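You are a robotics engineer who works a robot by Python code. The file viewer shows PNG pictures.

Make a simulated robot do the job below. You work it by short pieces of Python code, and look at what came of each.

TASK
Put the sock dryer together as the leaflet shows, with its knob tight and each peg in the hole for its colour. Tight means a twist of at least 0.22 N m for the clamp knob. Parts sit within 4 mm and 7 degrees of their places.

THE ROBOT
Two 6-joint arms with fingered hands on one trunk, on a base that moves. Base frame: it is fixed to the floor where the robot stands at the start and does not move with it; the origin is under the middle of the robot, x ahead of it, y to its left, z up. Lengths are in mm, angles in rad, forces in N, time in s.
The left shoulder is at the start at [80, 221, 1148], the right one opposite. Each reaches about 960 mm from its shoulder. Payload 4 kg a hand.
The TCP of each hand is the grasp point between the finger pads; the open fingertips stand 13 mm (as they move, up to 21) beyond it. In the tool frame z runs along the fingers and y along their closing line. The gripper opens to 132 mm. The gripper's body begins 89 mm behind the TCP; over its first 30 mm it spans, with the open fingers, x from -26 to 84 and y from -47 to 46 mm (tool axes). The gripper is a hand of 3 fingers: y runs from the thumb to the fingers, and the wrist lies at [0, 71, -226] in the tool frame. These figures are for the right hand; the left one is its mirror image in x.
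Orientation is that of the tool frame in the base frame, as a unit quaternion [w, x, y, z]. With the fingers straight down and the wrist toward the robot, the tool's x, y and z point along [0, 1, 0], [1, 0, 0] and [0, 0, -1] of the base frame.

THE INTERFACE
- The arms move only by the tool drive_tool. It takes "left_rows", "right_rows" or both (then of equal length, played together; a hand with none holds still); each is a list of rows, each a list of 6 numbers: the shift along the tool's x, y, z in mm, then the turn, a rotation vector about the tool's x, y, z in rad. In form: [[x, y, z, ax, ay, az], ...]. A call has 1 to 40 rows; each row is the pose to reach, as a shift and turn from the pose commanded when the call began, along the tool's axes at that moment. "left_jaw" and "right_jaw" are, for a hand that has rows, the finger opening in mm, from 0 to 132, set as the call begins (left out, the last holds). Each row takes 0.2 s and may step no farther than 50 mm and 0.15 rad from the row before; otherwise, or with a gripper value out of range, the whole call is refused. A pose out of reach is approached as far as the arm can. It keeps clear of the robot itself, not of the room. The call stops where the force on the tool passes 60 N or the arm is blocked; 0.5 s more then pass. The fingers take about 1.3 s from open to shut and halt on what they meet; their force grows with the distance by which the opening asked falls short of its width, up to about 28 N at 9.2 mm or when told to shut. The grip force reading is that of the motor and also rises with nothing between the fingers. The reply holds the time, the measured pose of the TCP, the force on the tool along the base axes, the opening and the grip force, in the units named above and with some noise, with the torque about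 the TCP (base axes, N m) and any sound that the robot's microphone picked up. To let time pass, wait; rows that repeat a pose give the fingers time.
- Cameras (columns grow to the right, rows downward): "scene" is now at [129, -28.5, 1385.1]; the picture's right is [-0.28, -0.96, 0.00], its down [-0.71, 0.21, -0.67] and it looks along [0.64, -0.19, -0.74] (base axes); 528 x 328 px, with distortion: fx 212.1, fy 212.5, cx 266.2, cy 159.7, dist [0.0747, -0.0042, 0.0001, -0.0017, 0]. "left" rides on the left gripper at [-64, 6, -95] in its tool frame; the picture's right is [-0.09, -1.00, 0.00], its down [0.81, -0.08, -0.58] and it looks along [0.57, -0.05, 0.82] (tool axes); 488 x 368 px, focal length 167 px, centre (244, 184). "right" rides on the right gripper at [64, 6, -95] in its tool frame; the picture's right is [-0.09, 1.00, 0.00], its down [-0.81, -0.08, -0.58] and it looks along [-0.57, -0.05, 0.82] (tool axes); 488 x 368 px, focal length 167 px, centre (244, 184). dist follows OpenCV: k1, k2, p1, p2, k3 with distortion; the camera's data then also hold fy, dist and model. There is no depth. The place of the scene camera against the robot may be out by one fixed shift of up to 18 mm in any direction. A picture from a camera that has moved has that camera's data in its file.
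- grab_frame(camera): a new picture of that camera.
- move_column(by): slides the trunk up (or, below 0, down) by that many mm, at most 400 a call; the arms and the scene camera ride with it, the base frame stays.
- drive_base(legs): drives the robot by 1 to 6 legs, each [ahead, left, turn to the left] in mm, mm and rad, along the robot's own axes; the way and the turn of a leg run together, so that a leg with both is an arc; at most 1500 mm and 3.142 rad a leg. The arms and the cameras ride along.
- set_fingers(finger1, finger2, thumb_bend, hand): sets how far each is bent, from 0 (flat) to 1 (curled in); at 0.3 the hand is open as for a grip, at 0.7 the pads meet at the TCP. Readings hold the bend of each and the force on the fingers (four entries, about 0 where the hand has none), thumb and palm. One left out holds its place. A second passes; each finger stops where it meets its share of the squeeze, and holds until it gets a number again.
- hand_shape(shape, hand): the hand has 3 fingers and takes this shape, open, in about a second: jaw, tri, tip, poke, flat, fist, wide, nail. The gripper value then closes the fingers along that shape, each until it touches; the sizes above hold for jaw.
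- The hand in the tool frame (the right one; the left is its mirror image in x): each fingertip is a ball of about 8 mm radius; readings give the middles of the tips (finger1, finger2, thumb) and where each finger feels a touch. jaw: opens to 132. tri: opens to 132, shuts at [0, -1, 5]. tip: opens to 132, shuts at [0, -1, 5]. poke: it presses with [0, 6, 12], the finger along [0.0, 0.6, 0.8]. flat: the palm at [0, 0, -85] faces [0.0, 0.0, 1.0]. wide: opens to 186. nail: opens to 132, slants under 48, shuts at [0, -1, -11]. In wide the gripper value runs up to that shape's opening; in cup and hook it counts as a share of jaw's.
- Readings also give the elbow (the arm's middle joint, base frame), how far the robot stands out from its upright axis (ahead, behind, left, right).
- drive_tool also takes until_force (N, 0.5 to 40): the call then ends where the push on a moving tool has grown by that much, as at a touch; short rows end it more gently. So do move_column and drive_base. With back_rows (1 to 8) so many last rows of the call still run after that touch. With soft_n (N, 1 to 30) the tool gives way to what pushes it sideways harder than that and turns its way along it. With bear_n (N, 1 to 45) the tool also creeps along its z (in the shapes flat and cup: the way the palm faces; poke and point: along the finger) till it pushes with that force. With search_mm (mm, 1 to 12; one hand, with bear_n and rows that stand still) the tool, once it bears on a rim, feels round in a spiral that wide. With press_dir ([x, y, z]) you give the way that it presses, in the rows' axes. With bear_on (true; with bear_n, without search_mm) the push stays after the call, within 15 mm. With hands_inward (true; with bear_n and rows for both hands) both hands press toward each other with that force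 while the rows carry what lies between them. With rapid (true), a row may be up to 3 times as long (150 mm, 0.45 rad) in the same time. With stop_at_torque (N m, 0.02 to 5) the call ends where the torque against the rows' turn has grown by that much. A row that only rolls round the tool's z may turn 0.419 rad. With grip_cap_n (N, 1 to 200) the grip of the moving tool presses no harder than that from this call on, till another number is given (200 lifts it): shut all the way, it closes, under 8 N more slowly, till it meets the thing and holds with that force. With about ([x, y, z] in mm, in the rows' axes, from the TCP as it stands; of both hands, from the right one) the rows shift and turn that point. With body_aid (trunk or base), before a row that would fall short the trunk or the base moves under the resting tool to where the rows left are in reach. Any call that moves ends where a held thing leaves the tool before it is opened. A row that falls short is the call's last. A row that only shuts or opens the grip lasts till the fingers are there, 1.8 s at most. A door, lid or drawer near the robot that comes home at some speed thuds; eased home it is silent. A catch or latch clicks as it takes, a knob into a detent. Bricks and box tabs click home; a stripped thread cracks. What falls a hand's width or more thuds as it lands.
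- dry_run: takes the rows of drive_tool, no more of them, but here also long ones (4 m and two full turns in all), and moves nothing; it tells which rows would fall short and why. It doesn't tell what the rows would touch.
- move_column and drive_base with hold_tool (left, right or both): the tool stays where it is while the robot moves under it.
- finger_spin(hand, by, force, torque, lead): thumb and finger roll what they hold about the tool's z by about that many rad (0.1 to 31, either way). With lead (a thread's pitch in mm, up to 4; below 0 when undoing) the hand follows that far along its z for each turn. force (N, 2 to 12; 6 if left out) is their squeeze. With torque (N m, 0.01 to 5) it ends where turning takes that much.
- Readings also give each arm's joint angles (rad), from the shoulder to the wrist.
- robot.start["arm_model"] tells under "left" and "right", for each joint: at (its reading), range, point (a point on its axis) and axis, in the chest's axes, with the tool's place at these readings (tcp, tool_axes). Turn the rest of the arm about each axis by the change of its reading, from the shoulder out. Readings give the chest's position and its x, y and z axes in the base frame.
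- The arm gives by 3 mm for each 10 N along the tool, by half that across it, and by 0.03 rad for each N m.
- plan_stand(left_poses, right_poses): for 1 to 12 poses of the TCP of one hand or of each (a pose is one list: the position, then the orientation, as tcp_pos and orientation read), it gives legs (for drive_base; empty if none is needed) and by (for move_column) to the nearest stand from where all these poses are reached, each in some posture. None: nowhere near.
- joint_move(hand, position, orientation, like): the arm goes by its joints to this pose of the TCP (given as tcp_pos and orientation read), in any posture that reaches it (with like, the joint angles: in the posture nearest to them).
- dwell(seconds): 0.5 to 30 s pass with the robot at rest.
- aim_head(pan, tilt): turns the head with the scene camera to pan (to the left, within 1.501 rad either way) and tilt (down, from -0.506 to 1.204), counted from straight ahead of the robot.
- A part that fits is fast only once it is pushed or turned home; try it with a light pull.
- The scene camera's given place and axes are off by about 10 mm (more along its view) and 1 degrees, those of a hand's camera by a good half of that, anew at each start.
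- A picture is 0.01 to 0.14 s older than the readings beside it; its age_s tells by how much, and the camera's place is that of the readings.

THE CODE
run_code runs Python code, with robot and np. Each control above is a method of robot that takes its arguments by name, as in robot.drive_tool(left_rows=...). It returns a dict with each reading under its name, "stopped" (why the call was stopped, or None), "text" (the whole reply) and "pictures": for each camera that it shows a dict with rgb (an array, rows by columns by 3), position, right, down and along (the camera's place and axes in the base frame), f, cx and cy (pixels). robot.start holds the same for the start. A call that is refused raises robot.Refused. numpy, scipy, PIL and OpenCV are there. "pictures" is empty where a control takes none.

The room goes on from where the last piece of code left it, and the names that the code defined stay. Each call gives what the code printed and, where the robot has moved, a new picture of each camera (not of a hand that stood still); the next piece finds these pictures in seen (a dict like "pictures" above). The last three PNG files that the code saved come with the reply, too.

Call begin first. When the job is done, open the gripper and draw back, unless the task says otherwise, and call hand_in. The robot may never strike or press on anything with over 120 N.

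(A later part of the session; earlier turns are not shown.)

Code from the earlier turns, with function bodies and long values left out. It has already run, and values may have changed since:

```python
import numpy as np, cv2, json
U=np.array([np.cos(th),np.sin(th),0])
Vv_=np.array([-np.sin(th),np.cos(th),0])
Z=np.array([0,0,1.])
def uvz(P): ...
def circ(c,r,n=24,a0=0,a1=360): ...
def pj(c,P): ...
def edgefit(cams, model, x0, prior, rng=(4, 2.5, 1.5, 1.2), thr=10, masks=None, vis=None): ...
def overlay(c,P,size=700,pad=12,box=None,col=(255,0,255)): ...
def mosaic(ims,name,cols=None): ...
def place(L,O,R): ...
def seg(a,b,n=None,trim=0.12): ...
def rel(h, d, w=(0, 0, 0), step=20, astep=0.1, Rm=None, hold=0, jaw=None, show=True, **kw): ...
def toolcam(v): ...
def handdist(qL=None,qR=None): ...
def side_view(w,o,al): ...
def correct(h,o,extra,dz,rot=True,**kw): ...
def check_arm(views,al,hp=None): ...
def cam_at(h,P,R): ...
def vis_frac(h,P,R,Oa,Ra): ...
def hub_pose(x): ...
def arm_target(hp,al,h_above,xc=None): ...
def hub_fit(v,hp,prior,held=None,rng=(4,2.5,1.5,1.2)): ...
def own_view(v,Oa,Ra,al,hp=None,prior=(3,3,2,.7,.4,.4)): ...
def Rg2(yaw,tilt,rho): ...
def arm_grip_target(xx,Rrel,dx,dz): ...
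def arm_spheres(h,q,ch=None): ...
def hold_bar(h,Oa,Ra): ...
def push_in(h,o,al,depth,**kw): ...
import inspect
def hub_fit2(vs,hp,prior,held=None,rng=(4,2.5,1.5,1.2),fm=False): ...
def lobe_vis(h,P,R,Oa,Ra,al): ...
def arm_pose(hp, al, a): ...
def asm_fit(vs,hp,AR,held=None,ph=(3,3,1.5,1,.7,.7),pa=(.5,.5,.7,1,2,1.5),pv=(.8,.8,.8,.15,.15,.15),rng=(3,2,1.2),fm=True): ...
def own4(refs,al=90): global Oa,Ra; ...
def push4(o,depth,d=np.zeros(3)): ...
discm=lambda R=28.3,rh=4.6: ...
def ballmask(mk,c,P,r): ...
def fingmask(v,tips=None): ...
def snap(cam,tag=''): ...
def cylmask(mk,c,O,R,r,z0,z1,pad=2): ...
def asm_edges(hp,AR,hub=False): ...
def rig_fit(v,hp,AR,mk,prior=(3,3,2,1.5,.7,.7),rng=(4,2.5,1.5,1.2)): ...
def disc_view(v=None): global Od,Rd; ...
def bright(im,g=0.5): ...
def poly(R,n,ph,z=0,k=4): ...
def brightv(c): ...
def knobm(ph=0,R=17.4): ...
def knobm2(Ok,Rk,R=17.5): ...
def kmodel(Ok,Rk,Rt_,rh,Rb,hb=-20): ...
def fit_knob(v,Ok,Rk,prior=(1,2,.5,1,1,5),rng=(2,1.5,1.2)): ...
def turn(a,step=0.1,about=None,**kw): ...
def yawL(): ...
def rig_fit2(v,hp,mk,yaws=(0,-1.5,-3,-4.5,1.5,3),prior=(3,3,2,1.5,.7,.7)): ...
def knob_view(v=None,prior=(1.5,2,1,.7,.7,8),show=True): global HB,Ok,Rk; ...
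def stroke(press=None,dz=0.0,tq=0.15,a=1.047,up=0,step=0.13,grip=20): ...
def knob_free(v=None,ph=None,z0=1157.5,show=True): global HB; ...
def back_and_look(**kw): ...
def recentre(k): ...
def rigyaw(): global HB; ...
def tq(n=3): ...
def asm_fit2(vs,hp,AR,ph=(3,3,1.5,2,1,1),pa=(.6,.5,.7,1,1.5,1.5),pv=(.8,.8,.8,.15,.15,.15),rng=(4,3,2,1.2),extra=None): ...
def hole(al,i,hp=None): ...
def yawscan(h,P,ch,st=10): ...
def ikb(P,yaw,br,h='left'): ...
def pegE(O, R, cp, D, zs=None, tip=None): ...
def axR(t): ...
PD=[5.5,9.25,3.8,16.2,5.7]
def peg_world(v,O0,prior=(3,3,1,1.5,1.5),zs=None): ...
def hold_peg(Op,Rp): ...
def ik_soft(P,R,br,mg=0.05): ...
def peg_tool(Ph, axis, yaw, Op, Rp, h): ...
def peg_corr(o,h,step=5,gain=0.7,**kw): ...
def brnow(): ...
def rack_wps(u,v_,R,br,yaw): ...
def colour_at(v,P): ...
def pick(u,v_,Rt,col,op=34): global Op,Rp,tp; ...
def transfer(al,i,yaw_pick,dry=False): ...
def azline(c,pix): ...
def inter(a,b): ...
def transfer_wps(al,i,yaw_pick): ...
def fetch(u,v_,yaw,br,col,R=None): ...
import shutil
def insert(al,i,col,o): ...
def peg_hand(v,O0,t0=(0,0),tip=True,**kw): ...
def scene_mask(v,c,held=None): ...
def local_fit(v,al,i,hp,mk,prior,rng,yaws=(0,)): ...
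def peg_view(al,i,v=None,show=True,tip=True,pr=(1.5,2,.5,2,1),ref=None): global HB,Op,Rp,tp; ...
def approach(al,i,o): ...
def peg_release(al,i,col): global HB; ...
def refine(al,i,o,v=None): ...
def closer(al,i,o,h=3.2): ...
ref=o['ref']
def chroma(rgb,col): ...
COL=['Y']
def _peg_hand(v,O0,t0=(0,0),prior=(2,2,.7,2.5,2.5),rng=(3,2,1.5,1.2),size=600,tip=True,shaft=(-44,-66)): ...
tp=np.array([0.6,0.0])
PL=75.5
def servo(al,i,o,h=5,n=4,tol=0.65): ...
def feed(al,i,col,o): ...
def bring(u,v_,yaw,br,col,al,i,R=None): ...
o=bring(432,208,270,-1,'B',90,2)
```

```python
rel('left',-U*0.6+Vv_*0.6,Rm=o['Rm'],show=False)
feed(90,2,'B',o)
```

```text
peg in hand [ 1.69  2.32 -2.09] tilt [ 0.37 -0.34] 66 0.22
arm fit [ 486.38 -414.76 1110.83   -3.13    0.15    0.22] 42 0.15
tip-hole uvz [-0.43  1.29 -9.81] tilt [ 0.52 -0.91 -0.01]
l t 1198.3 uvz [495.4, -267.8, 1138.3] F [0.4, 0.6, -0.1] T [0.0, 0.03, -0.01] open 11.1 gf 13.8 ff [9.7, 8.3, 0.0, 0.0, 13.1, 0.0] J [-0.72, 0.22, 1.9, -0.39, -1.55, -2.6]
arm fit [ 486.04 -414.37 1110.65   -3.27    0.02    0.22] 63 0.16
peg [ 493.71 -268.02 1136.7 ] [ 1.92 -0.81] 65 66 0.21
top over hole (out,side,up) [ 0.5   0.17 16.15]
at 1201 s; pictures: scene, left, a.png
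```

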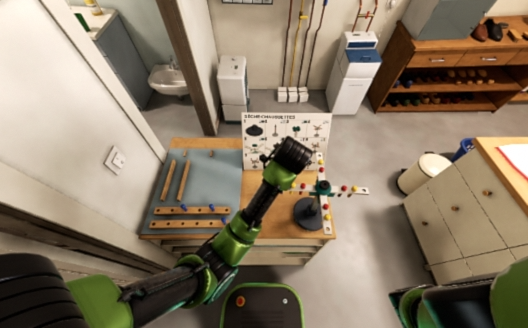

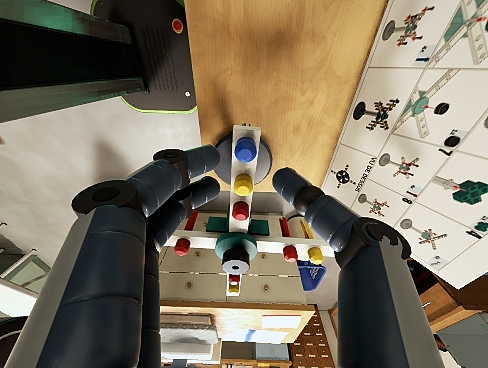

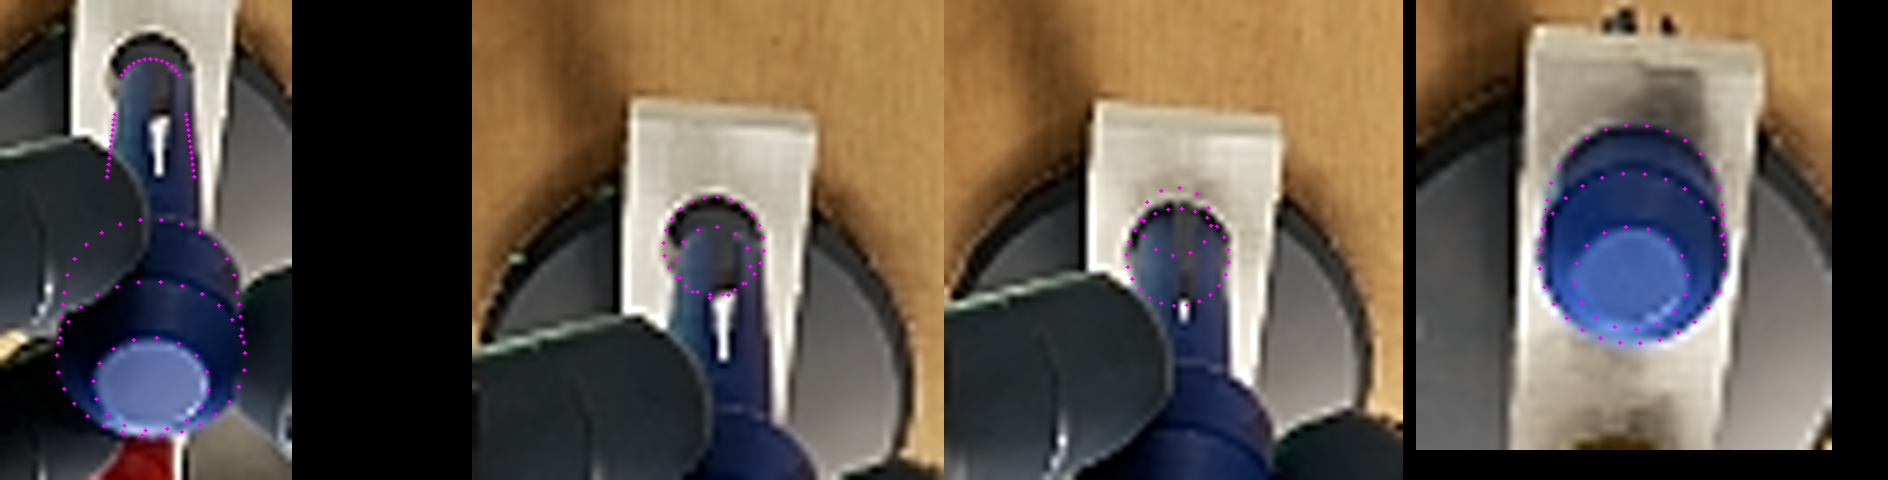

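```python
o=bring(492,148,255,-1,'B',270,2)
```

```text
{'table': (96, 'tip'), 'pegs': (14, 'tip'), 'wall': (98, 'knuckle'), 'switch': (107, 'knuckle'), 'pole': (112, 'tip'), 'disc': (115, 'tip'), 'knob': (115, 'tip'), 'arm90': (57, 'tip'), 'peg90_0': (70, 'tip'), 'peg90_1': (50, 'tip'), 'peg90_2': (43, 'tip')}
n 19 min [ 459. -325.  982.] max [ 522.   87. 1225.] end [506.  87. 982.]
l t 1205.7 uvz [493.3, 147.4, 983.8] F [0.2, -0.1, -0.1] T [0.02, 0.01, -0.02] open 33.9 gf 0.1 ff [0.0, 0.1, 0.0, 0.1, 0.0, 0.0] J [0.16, -0.03, 1.72, -0.64, -1.4, -1.98]
peg [494.07 147.67 941.98] [-0.41  0.92] 66 66 0.23
('B', array([28., 47., 92.]))
peg [492.98 146.88 942.03] [0.32 0.74] 84 86 0.21
residual [-1.08  1.03  1.15]
open 10.7 [6.1, 4.9, 0.1, 0.1, 10.8, 0.0] [[-12.3, 13.0, 4.6], [12.8, 11.7, 4.1], [0.1, -13.0, 3.5]] [-0.9, 0.3, 0.4]
peg in hand [ 0.99  4.17 -2.86] tilt [1.75 0.89] 73 0.25
{'table': (86, 'held'), 'wall': (100, 'knuckle'), 'switch': (89, 'knuckle'), 'pole': (67, 'held'), 'stud': (57, 'held'), 'disc': (51, 'held'), 'knob': (40, 'held'), 'arm0': (55, 'held'), 'arm90': (64, 'held'), 'arm180': (85, 'held'), 'arm270': (21, 'held'), 'peg90_0': (63, 'held'), 'peg270_0': (50, 'held'), 'peg0_0': (41, 'held'), 'peg180_0': (119, 'held'), 'peg0_1': (57, 'held'), 'peg270_1': (22, 'held'), 'peg90_1': (62, 'held'), 'peg90_2': (58, 'held')}
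n 30 min [ 411. -615. 1019.] max [ 523.   91. 1258.] end [ 411. -614. 1216.]
l t 1224.0 uvz [482.5, -560.5, 1216.7] F [0.7, 0.4, 0.4] T [0.02, -0.01, 0.0] open 10.8 gf 14.2 ff [8.4, 7.5, 0.0, 0.1, 13.5, 0.1] J [-1.07, 0.91, 0.97, -0.55, -1.5, -2.21]
(116, 'fore', 'upper')
peg in hand [ 1.64  3.6  -3.02] tilt [1.29 0.51] 79 0.22
code40:54: RuntimeWarning: Mean of empty slice.
  return x,dict(n=len(e),tot=sum(len(o_[2]) for o_ in obs),rms=round(float(np.sqrt((e**2).mean())),2),sd=sd.round(2).tolist())
numpy/_core/_methods.py:144: RuntimeWarning: invalid value encountered in scalar divide
  ret = ret.dtype.type(ret / rcount)
arm fit [ 486.4  -414.55 1110.9    -3.27    0.15    0.22] 0 nan
Traceback (most recent call last):
  File "code227", line 5, in bring
    o=peg_view(al,i);o=peg_view(al,i,o['v']);shutil.copy('a.png','b.png')
  File "code212", line 15, in peg_view
    x,im2=local_fit(v,al,i,HB,mk,(2,2,.7,1.5,.3,.3),(4,2.5,1.5,1.2),(0,-1.5,1.5));HB=np.r_[x[:2],1110.9,x[3:]]
          ~~~~~~~~~^^^^^^^^^^^^^^^^^^^^^^^^^^^^^^^^^^^^^^^^^^^^^^^^^^^^^^^^^^^^^^
  File "code212", line 9, in local_fit
    return x,overlay(c,P[ok&(mk[uv[:,1].clip(0,367),uv[:,0].clip(0,487)]>0)],800,10)
             ~~~~~~~^^^^^^^^^^^^^^^^^^^^^^^^^^^^^^^^^^^^^^^^^^^^^^^^^^^^^^^^^^^^^^^^
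  File "code40", line 58, in overlay
    lo=np.clip(uv.min(0)-pad,0,None).astype(int);hi=np.minimum(uv.max(0)+pad,[488,368]).astype(int);box=[*lo,*hi]
               ~~~~~~^^^
ValueError: zero-size array to reduction operation minimum which has no identity
at 1224 s; pictures: scene, left, a.png, c.png
```

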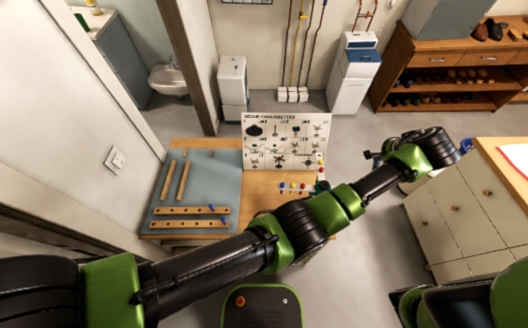

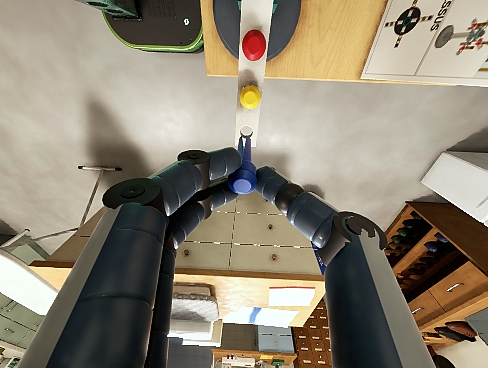

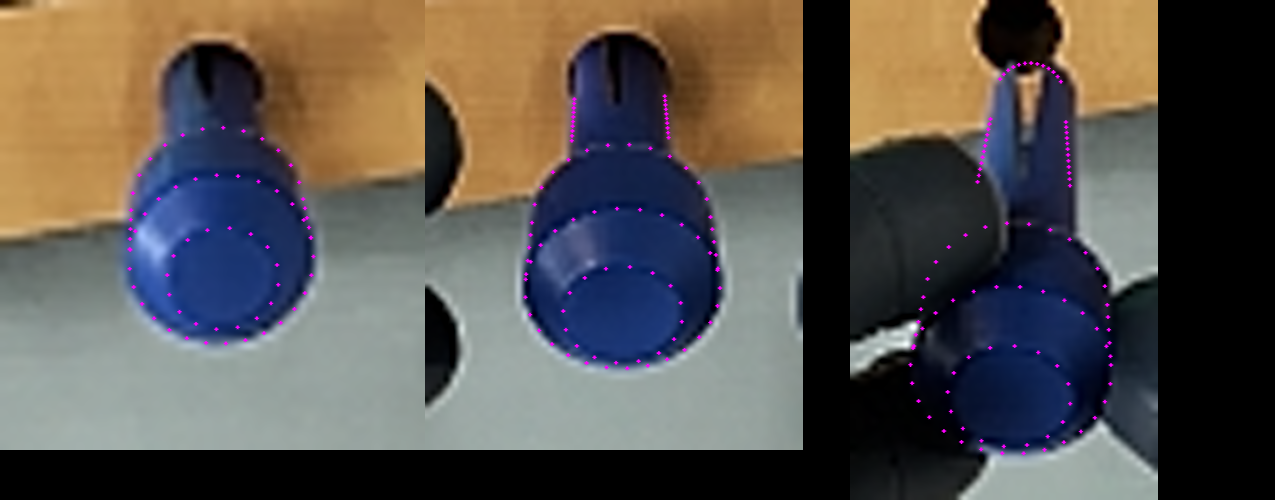

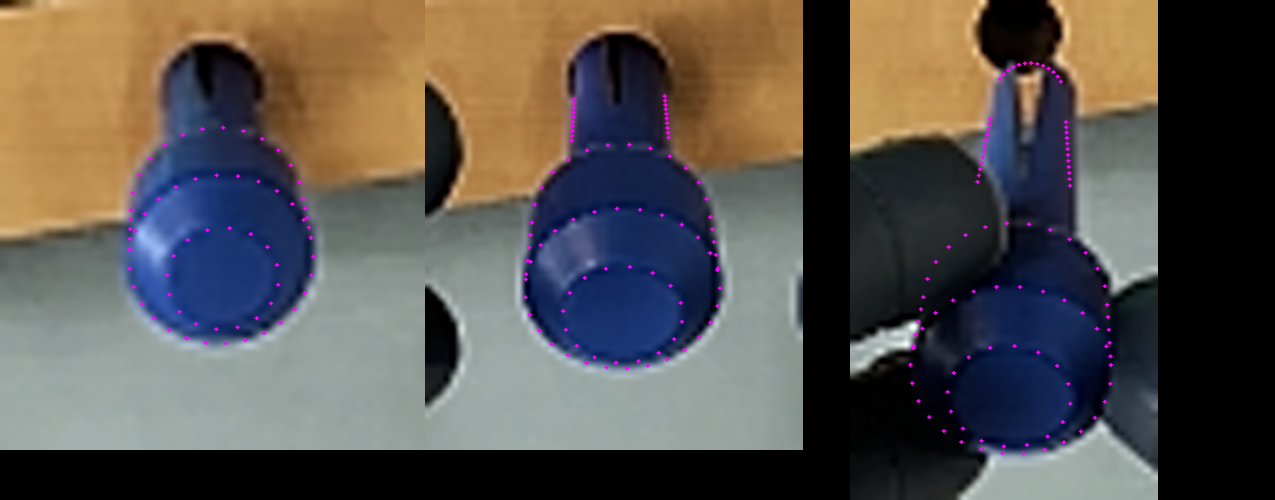

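```python
def cylmask(mk,c,O,R,r,z0,z1,pad=2):
    P=np.vstack([circ((0,0,z0),r,24)[0],circ((0,0,z1),r,24)[0]])@R.T+O
    P=P[(P-c['position'])@c['along']>15]
    if len(P)<3:return mk
    t=np.zeros_like(mk);cv2.fillPoly(t,[cv2.convexHull(pj(c,P).round().astype(np.int32))],255);mk[cv2.dilate(t,np.ones((2*pad+1,)*2,np.uint8))>0]=0;return mk
src=inspect.getsource(_peg_hand).replace("E2.append(seg(","(E if COL[0]=='B' else E2).append(seg(").replace("if tip:E2.append(circ((0,0,-PL),5.0,13,np.degrees(a0)-60,np.degrees(a0)+60))","E2.append(circ((0,0,-PL),5.0,13,np.degrees(a0)-60,np.degrees(a0)+60) if tip else circ((0,0,-3.8),9.25,2,np.degrees(a0)+170,np.degrees(a0)+190))")
exec(src)
o=peg_view(270,2);o=peg_view(270,2,o['v']);shutil.copy('a.png','b.png')
assert np.hypot(*o['e'][:2])<7
o=servo(270,2,o)
```

```text
peg in hand [ 1.65  3.64 -3.11] tilt [2.33 0.27] 80 0.22
arm fit [ 486.25 -413.6  1110.5    -2.93    0.29    0.22] 114 0.2
tip-hole uvz [-0.3  -1.22 23.58] tilt [-0.46 -0.35 -0.  ]
peg in hand [ 1.6   3.65 -3.19] tilt [2.35 0.18] 81 0.23
arm fit [ 486.24 -413.62 1110.58   -2.91    0.41    0.22] 114 0.19
tip-hole uvz [-0.29 -1.03 23.85] tilt [-0.48 -0.32 -0.  ]
peg in hand [ 1.57  3.67 -3.2 ] tilt [2.27 0.26] 75 0.22
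arm fit [ 486.82 -413.34 1110.25   -2.9     0.44    0.22] 97 0.21
tip-hole uvz [-0.3  -0.82  7.96] tilt [ 0.23  0.18 -0.  ]
peg in hand [ 1.56  3.66 -3.21] tilt [2.35 0.45] 80 0.22
arm fit [ 485.9  -413.6  1110.21   -2.8     0.45    0.22] 92 0.22
tip-hole uvz [-0.24 -0.48  4.07] tilt [ 0.12  0.43 -0.  ]
at 1228 s; pictures: scene, left, b.png, a.png
```

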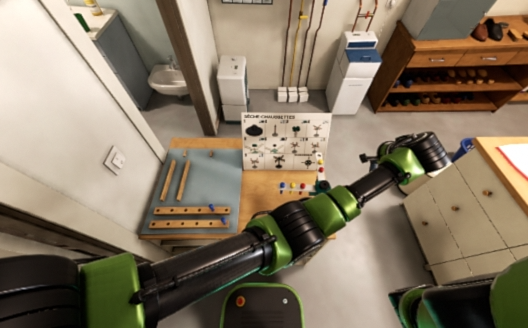

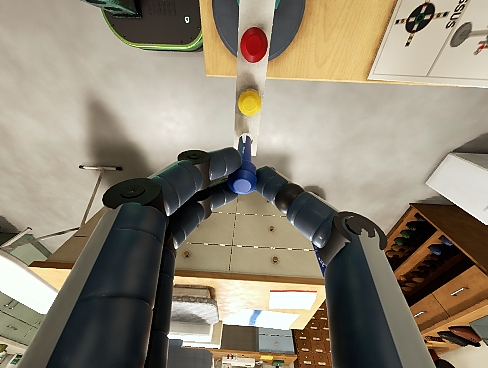

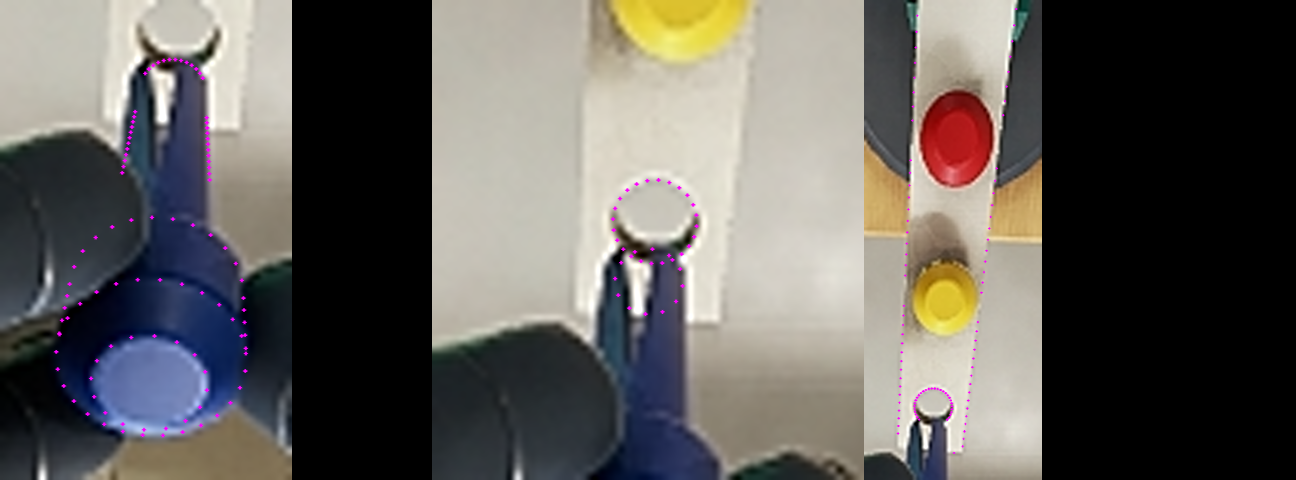

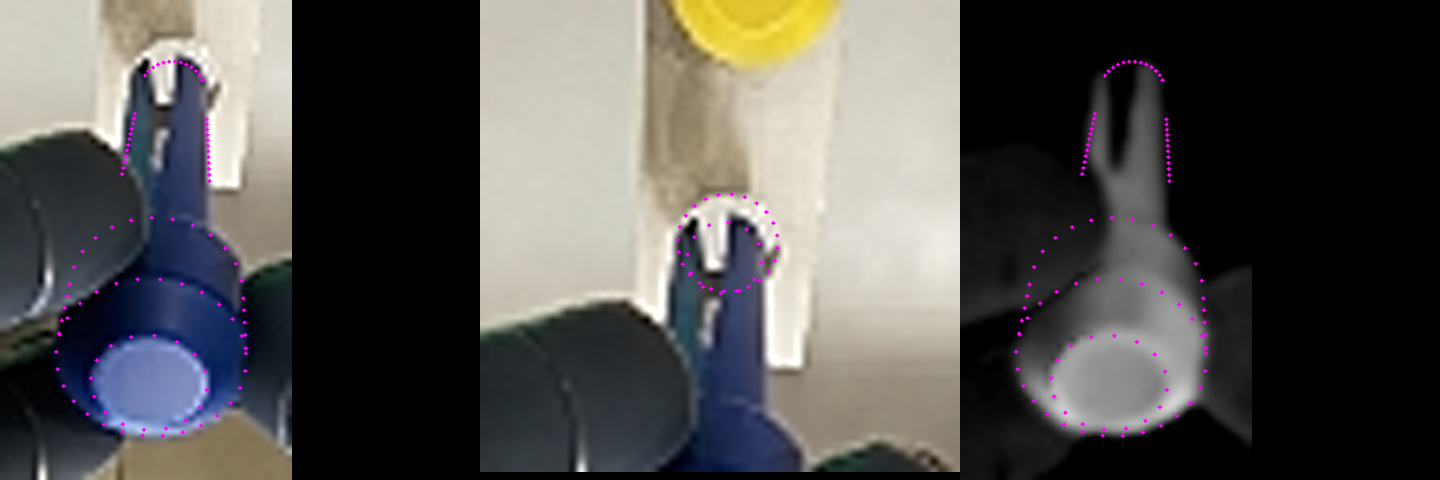

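```python
rel('left',U*0.8-Vv_*0.1,Rm=o['Rm'],show=False)
ref=o['ref'];o=peg_view(270,2,tip=True,ref=ref,pr=(.5,1.5,.2,1,1),show=False);o['ref']=ref
mosaic(o['ims'][:2],'b.png')
if np.hypot(*(uvz(o['e'])[:2]-[0.6,-0.6]))<0.9:
    o['e'][:2]=0;feed(270,2,'B',o)
```

```text
peg in hand [ 1.54  3.65 -3.22] tilt [2.33 0.39] 79 0.22
arm fit [ 485.94 -413.66 1110.2    -2.87    0.45    0.21] 93 0.21
tip-hole uvz [-0.14 -0.33  4.07] tilt [ 0.14  0.36 -0.  ]
peg in hand [ 1.42  3.68 -3.31] tilt [2.09 0.45] 69 0.22
arm fit [ 486.25 -413.62 1110.23   -2.88    0.44    0.22] 52 0.19
tip-hole uvz [-0.43 -0.5  -9.13] tilt [ 0.43  0.43 -0.  ]
l t 1235.8 uvz [483.4, -558.1, 1134.8] F [-0.6, -1.3, 0.9] T [0.02, -0.03, 0.01] open 10.9 gf 14.3 ff [9.5, 8.3, 0.0, 0.0, 13.7, 0.0] J [-1.06, 0.87, 0.81, -0.55, -1.33, -2.11]
arm fit [ 486.33 -413.62 1110.44   -3.26    0.54    0.21] 55 0.19
peg [ 479.   -559.76 1137.33] [ 0.88 -0.4 ] 65 66 0.21
top over hole (out,side,up) [ 0.02  0.3  17.48]
at 1239 s; pictures: scene, left, b.png, a.png
```

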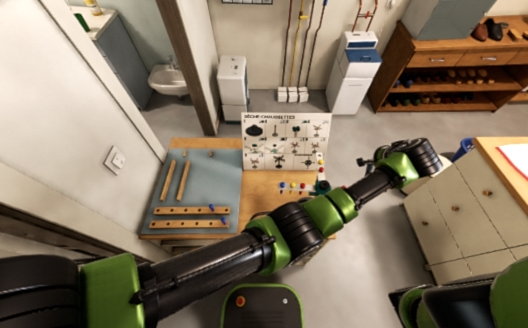

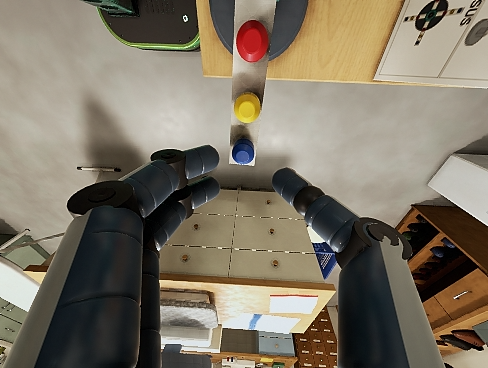

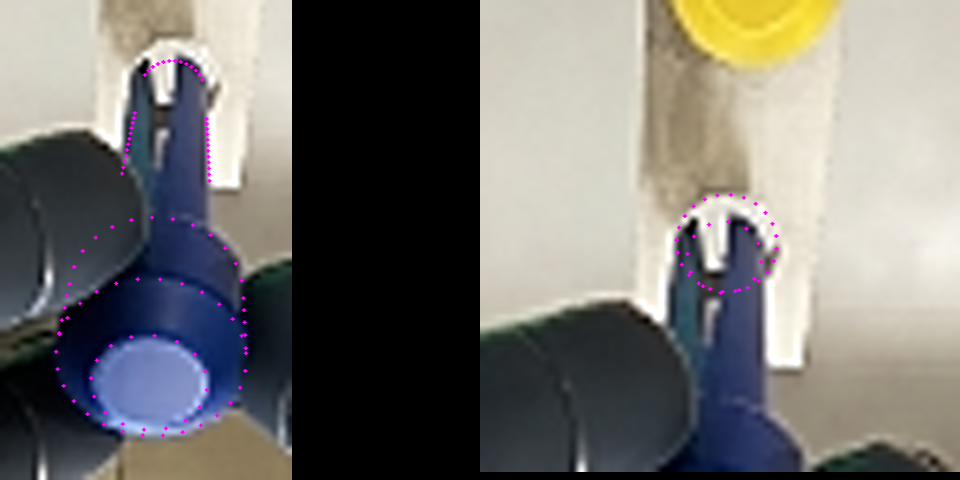

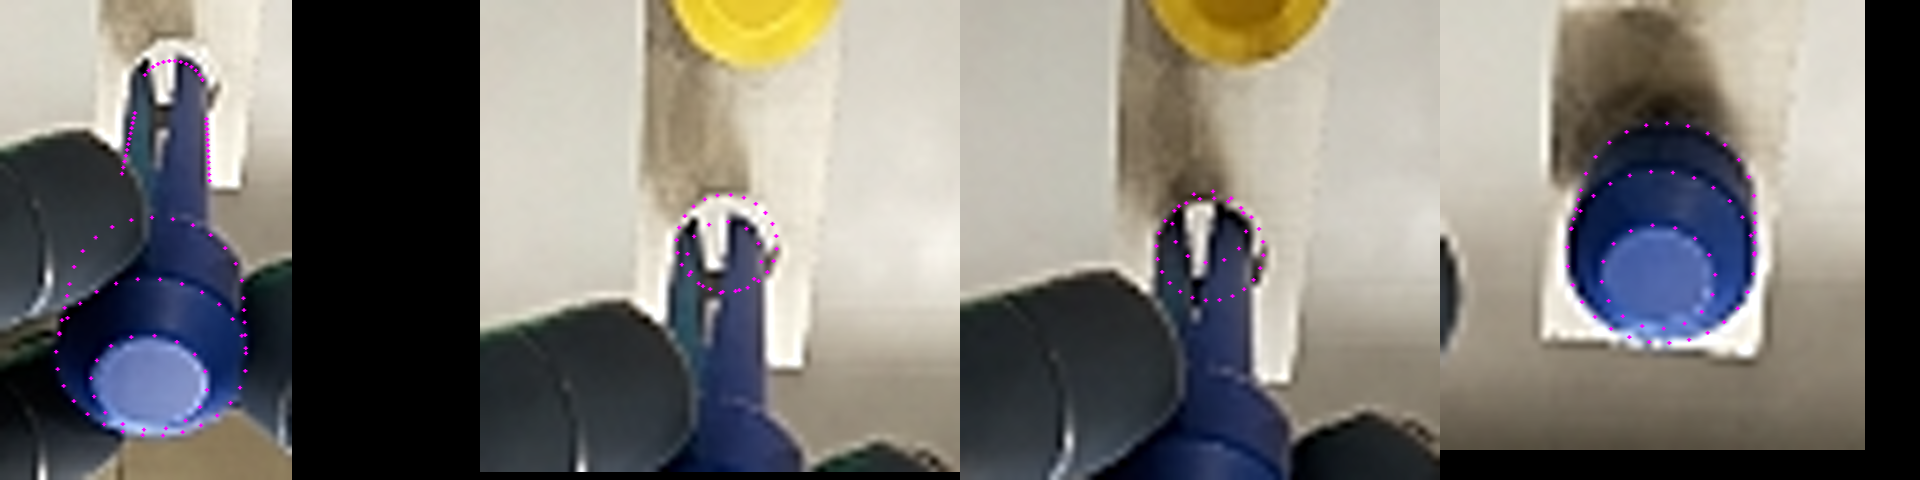

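```python
o=bring(492,28,120,1,'B',0,2)
```

```text
{'table': (96, 'tip'), 'pegs': (14, 'tip'), 'pole': (68, 'tip'), 'stud': (40, 'tip'), 'disc': (47, 'tip'), 'knob': (28, 'tip'), 'arm0': (56, 'tip'), 'arm90': (60, 'tip'), 'arm180': (70, 'tip'), 'arm270': (56, 'tip'), 'peg90_0': (52, 'tip'), 'peg270_0': (42, 'tip'), 'peg0_0': (41, 'tip'), 'peg180_0': (95, 'tip'), 'peg0_1': (43, 'tip'), 'peg270_1': (42, 'tip'), 'peg90_1': (54, 'tip'), 'peg90_2': (55, 'tip'), 'peg270_2': (44, 'tip')}
n 67 min [ 413. -612.  982.] max [ 600.  -32. 1243.] end [492. -32. 982.]
l t 1254.5 uvz [490.9, 26.5, 980.9] F [-0.7, -0.2, -0.3] T [-0.01, 0.02, -0.02] open 35.0 gf 0.1 ff [0.0, 0.0, 0.1, 0.1, 0.0, 0.0] J [0.19, -0.07, 1.76, 0.66, -1.45, 1.91]
peg [491.85  29.09 942.57] [ 0.64 -0.82] 64 66 0.22
('B', array([25., 38., 75.]))
peg [491.21  29.59 943.01] [ 0.47 -1.01] 85 86 0.2
residual [0.18 0.05 0.48]
open 9.8 [7.9, 6.5, 0.0, 0.0, 11.8, 0.0] [[-12.8, 15.4, 4.9], [11.4, 9.8, 4.6], [0.3, -11.9, 2.4]] [0.4, 1.1, -0.1]
peg in hand [-0.78  4.14 -2.13] tilt [2.16 1.02] 86 0.24
{'table': (85, 'held'), 'pole': (97, 'held'), 'disc': (111, 'held'), 'knob': (116, 'tip'), 'arm0': (20, 'held'), 'arm90': (79, 'held'), 'peg90_0': (113, 'held'), 'peg0_0': (56, 'held'), 'peg0_1': (21, 'held'), 'peg90_1': (97, 'held'), 'peg90_2': (78, 'held')}
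n 23 min [ 493. -500. 1018.] max [ 578.  -33. 1257.] end [ 574. -500. 1215.]
l t 1269.4 uvz [633.1, -427.2, 1214.2] F [0.0, 0.2, -0.6] T [-0.02, -0.08, -0.01] open 11.4 gf 14.0 ff [10.4, 6.8, 0.0, 0.0, 12.4, 0.0] J [-0.64, 0.9, 0.99, 0.53, -1.5, 2.2]
(263, 'upper', 'upper')
peg in hand [-1.04  4.18 -2.2 ] tilt [1.34 1.02] 83 0.21
arm fit [ 486.03 -411.78 1110.9    -3.72    0.4     0.2 ] 77 0.17
tip-hole uvz [ 1.88  0.46 21.51] tilt [ 0.14 -1.11 -0.02]
peg in hand [-1.08  4.15 -2.26] tilt [1.3  1.04] 83 0.21
arm fit [ 486.05 -411.7  1110.91   -3.76    0.4     0.19] 78 0.16
tip-hole uvz [ 1.89  0.5  21.54] tilt [ 0.16 -1.15 -0.02]
peg in hand [-1.07  4.16 -2.3 ] tilt [ 2.08 -0.53] 81 0.23
arm fit [ 485.69 -412.28 1110.96   -3.88    0.41    0.18] 65 0.16
tip-hole uvz [ 1.28 -0.96  5.78] tilt [-1.09  0.61 -0.01]
peg in hand [-0.95  4.26 -2.3 ] tilt [ 2.26 -0.68] 84 0.23
arm fit [ 486.06 -412.02 1110.88   -3.86    0.41    0.2 ] 73 0.17
tip-hole uvz [-0.22 -0.46  4.93] tilt [-1.3   0.82 -0.01]
at 1273 s; pictures: scene, left, c.png, b.png, a.png
```

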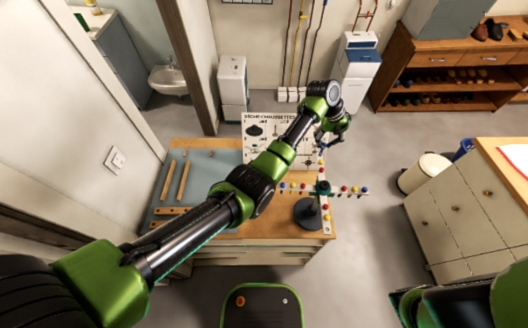

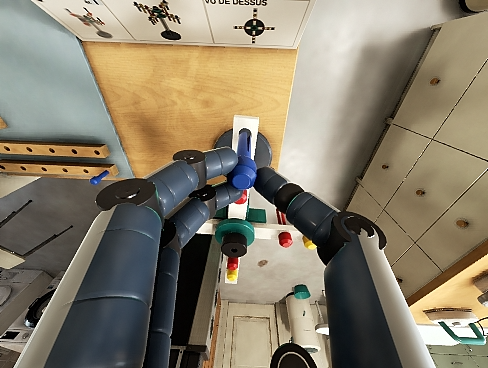

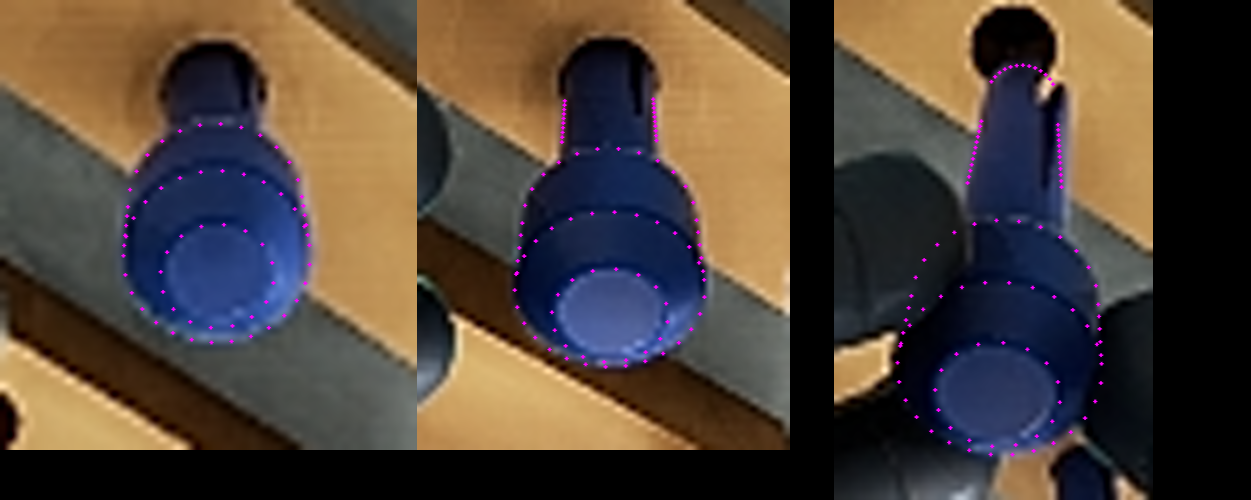

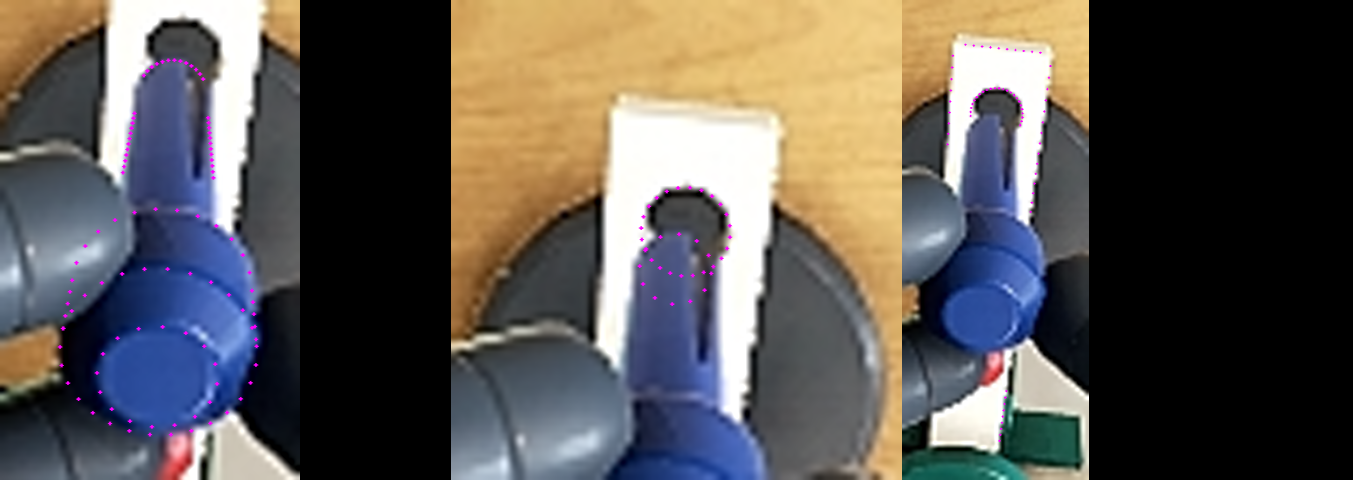

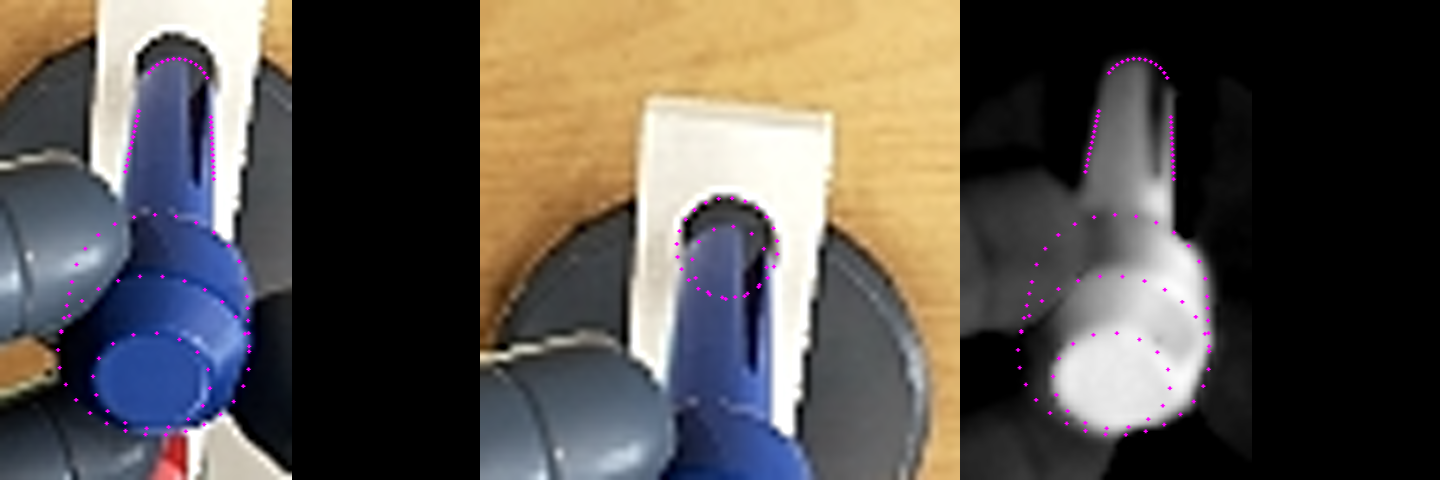

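```python
feed(0,2,'B',o)
```

```text
peg in hand [-0.87  4.28 -2.12] tilt [ 2.39 -0.95] 75 0.2
arm fit [ 485.97 -411.6  1110.99   -3.79    0.4     0.18] 39 0.14
tip-hole uvz [  0.88  -0.77 -10.19] tilt [-1.47  0.9  -0.02]
l t 1280.0 uvz [629.2, -425.8, 1136.8] F [-0.6, -0.4, -0.3] T [0.01, 0.01, 0.02] open 10.4 gf 14.3 ff [11.3, 6.9, 0.0, 0.0, 12.7, 0.0] J [-0.63, 0.84, 0.87, 0.56, -1.34, 2.1]
arm fit [ 486.4  -411.53 1110.96   -3.86    0.39    0.2 ] 61 0.16
peg [ 632.81 -421.62 1137.65] [-0.63  1.07] 64 66 0.22
top over hole (out,side,up) [ 0.56 -0.4  17.29]
at 1283 s; pictures: scene, left, a.png
```

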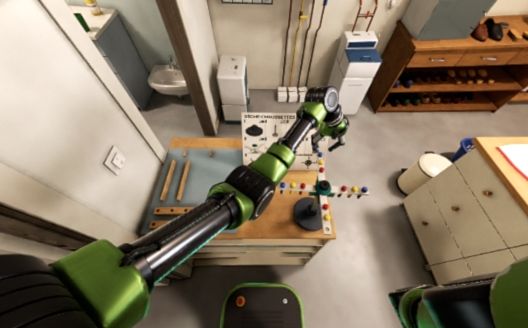

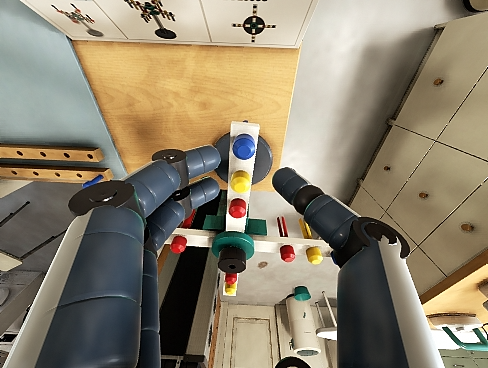

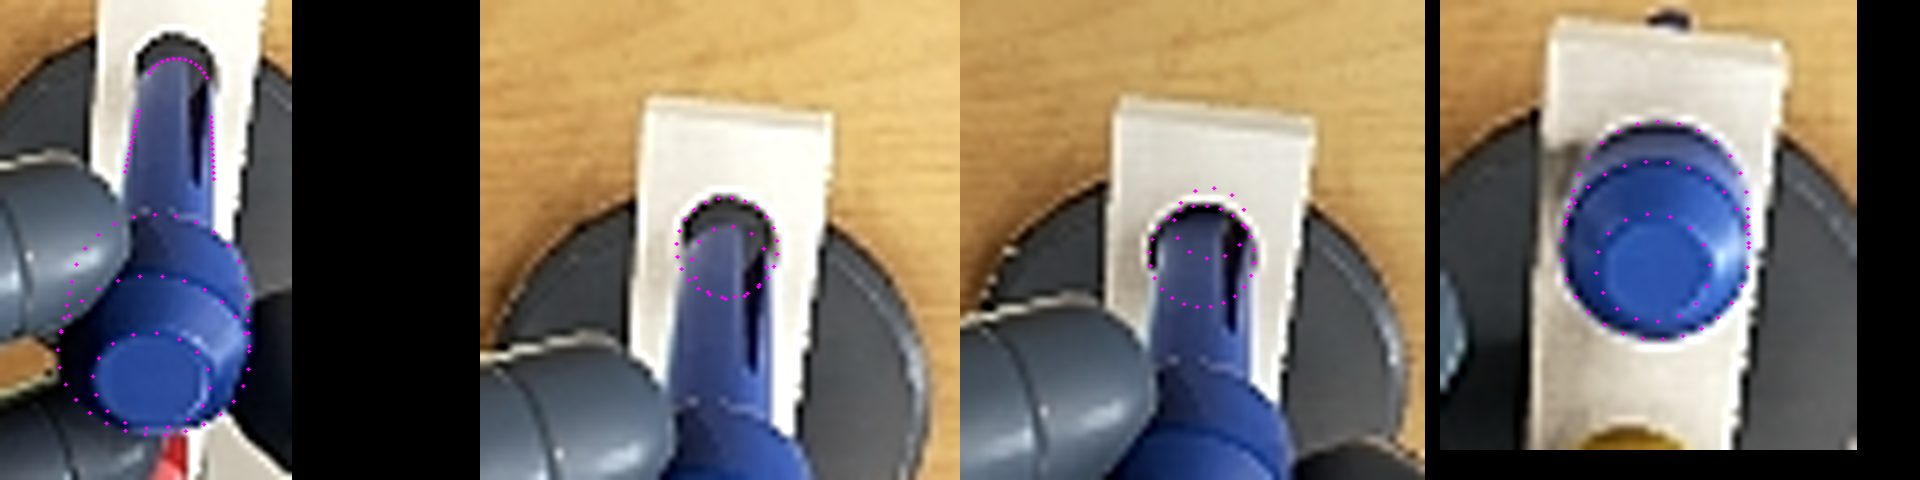

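```python
o=bring(432,-32,110,1,'B',180,2)
```

```text
{'table': (96, 'tip'), 'pegs': (14, 'tip'), 'pole': (103, 'tip'), 'disc': (108, 'tip'), 'knob': (108, 'tip'), 'arm0': (56, 'tip'), 'arm90': (83, 'tip'), 'peg90_0': (103, 'tip'), 'peg0_0': (64, 'tip'), 'peg0_1': (45, 'tip'), 'peg90_1': (90, 'tip'), 'peg90_2': (77, 'tip'), 'peg0_2': (41, 'tip')}
n 20 min [ 425. -499.  982.] max [ 577.  -84. 1225.] end [425. -84. 982.]
l t 1288.5 uvz [433.9, -33.7, 980.5] F [-0.6, -0.5, -0.2] T [-0.01, 0.02, 0.01] open 34.2 gf 0.1 ff [0.1, 0.0, 0.1, 0.0, 0.0, 0.0] J [0.04, -0.21, 1.89, 0.66, -1.46, 1.87]
peg [431.3  -30.98 942.11] [ 0.5  -0.76] 64 66 0.24
('B', array([27., 39., 76.]))
peg [431.45 -30.7  942.35] [ 0.29 -0.5 ] 85 86 0.22
residual [ 0.12 -0.36 -0.32]
open 8.3 [6.3, 4.2, 0.0, 0.0, 10.0, 0.0] [[-12.0, 15.5, 4.9], [11.5, 13.2, 4.6], [0.2, -11.8, 3.5]] [-0.3, -0.7, -0.3]
peg in hand [ 0.07  5.61 -2.63] tilt [3.21 1.27] 79 0.23
{'table': (85, 'held'), 'pole': (81, 'held'), 'stud': (99, 'held'), 'disc': (79, 'held'), 'knob': (78, 'held'), 'arm0': (119, 'held'), 'arm90': (61, 'held'), 'arm180': (21, 'held'), 'arm270': (112, 'held'), 'peg90_0': (64, 'held'), 'peg180_0': (57, 'held'), 'peg180_1': (23, 'held'), 'peg90_1': (52, 'held'), 'peg90_2': (46, 'held')}
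n 23 min [ 287. -448. 1018.] max [ 511.  -86. 1257.] end [ 288. -448. 1215.]
l t 1302.8 uvz [339.0, -409.1, 1214.3] F [0.7, -0.4, -0.3] T [0.0, 0.02, -0.01] open 9.2 gf 13.8 ff [9.8, 6.6, 0.0, 0.0, 13.2, 0.0] J [-1.02, 0.35, 1.98, 0.34, -1.77, 2.67]
(120, 'palm', 'upper')
peg in hand [-0.02  5.46 -2.43] tilt [3.46 0.75] 80 0.25
arm fit [ 487.66 -413.1  1110.77   -3.56    0.41    0.17] 112 0.16
tip-hole uvz [-1.37  1.63 20.9 ] tilt [-0.85  0.42 -0.  ]
peg in hand [ 0.07  5.44 -2.28] tilt [3.47 0.68] 79 0.24
arm fit [ 487.65 -413.14 1110.79   -3.58    0.4     0.15] 118 0.16
tip-hole uvz [-1.36  1.59 20.76] tilt [-0.9   0.43 -0.  ]
peg in hand [ 0.06  5.45 -2.26] tilt [3.1  0.62] 85 0.25
arm fit [ 486.79 -413.47 1110.91   -3.62    0.4     0.16] 100 0.16
tip-hole uvz [0.31 0.39 6.75] tilt [-0.36 -0.62 -0.01]
peg in hand [ 0.09  5.47 -2.25] tilt [3.1  0.67] 83 0.24
arm fit [ 486.96 -412.54 1110.92   -3.58    0.4     0.16] 95 0.17
tip-hole uvz [0.49 0.07 5.18] tilt [-0.37 -0.68 -0.02]
at 1306 s; pictures: scene, left, c.png, b.png, a.png
```

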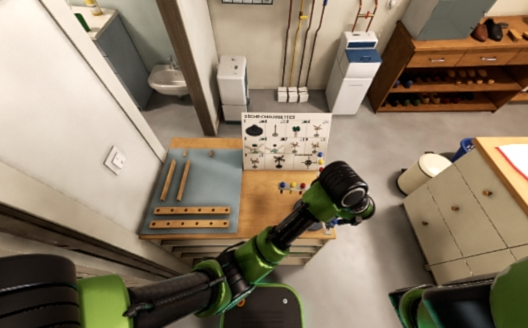

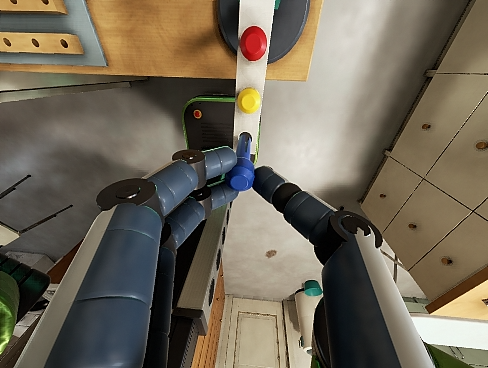

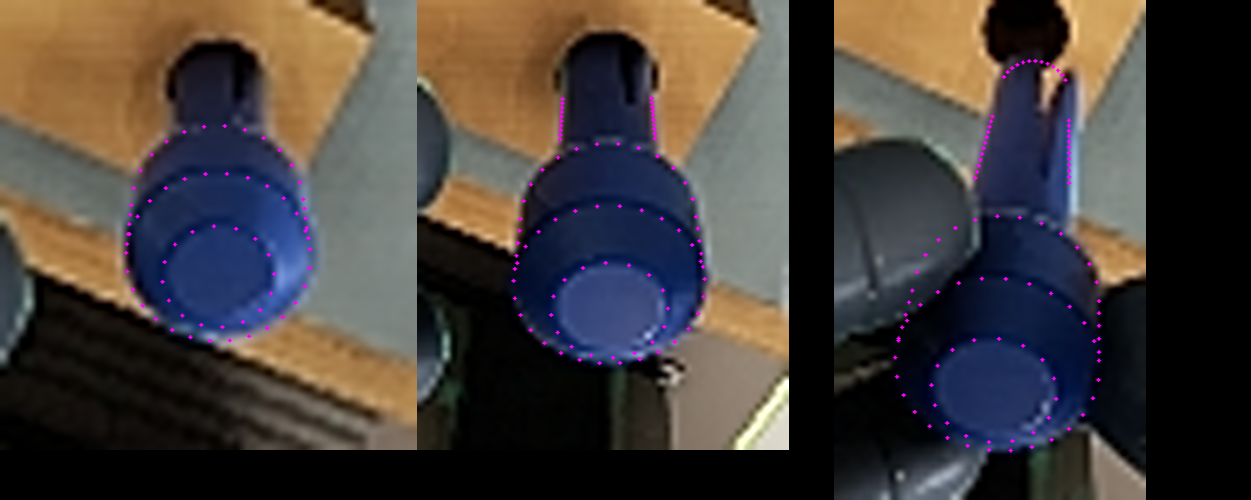

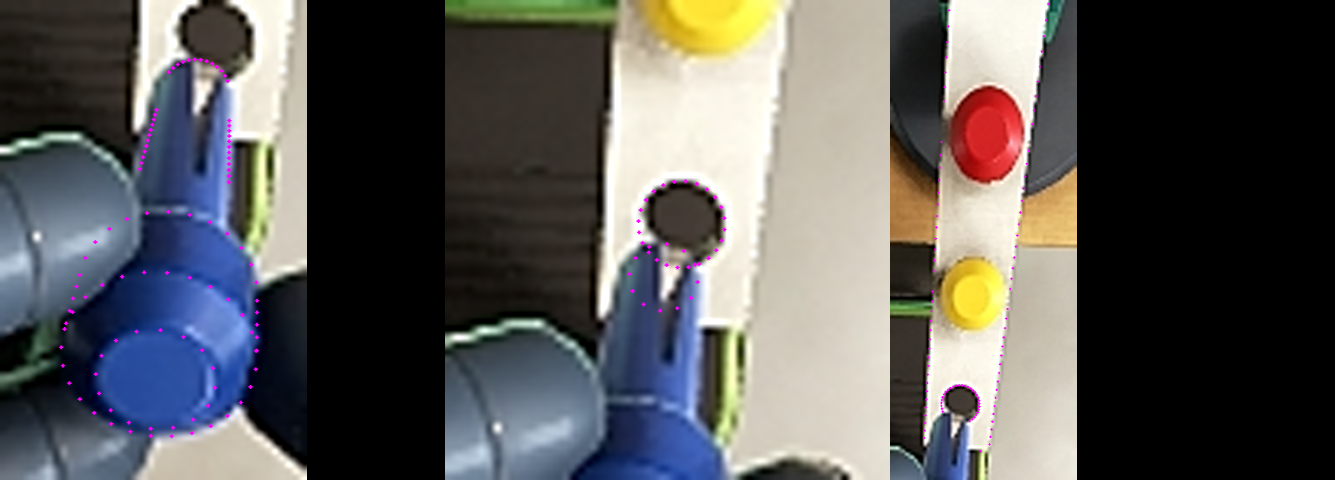

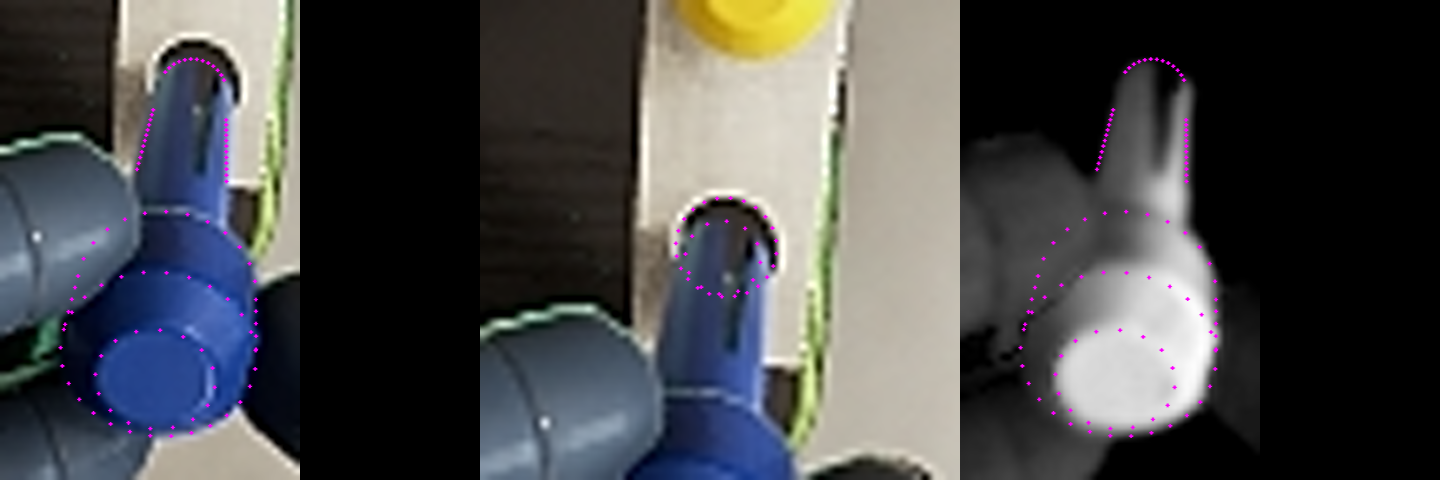

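```python
feed(180,2,'B',o)
```

```text
peg in hand [ 0.13  5.48 -2.18] tilt [3.04 0.48] 76 0.25
arm fit [ 487.67 -412.84 1110.73   -3.56    0.4     0.15] 62 0.18
tip-hole uvz [ 0.45  0.44 -9.17] tilt [-0.53 -0.71 -0.02]
l t 1313.2 uvz [341.4, -409.7, 1136.7] F [-0.2, -0.6, -0.2] T [0.0, -0.03, 0.02] open 9.2 gf 14.2 ff [10.6, 6.3, 0.0, 0.1, 13.1, 0.1] J [-1.01, 0.25, 1.85, 0.34, -1.58, 2.6]
arm fit [ 487.14 -413.47 1111.02   -3.47    0.41    0.21] 60 0.18
peg [ 341.17 -405.86 1137.32] [ 0.91 -1.37] 65 66 0.22
top over hole (out,side,up) [ 0.1   0.32 16.31]
at 1316 s; pictures: scene, left, a.png
```

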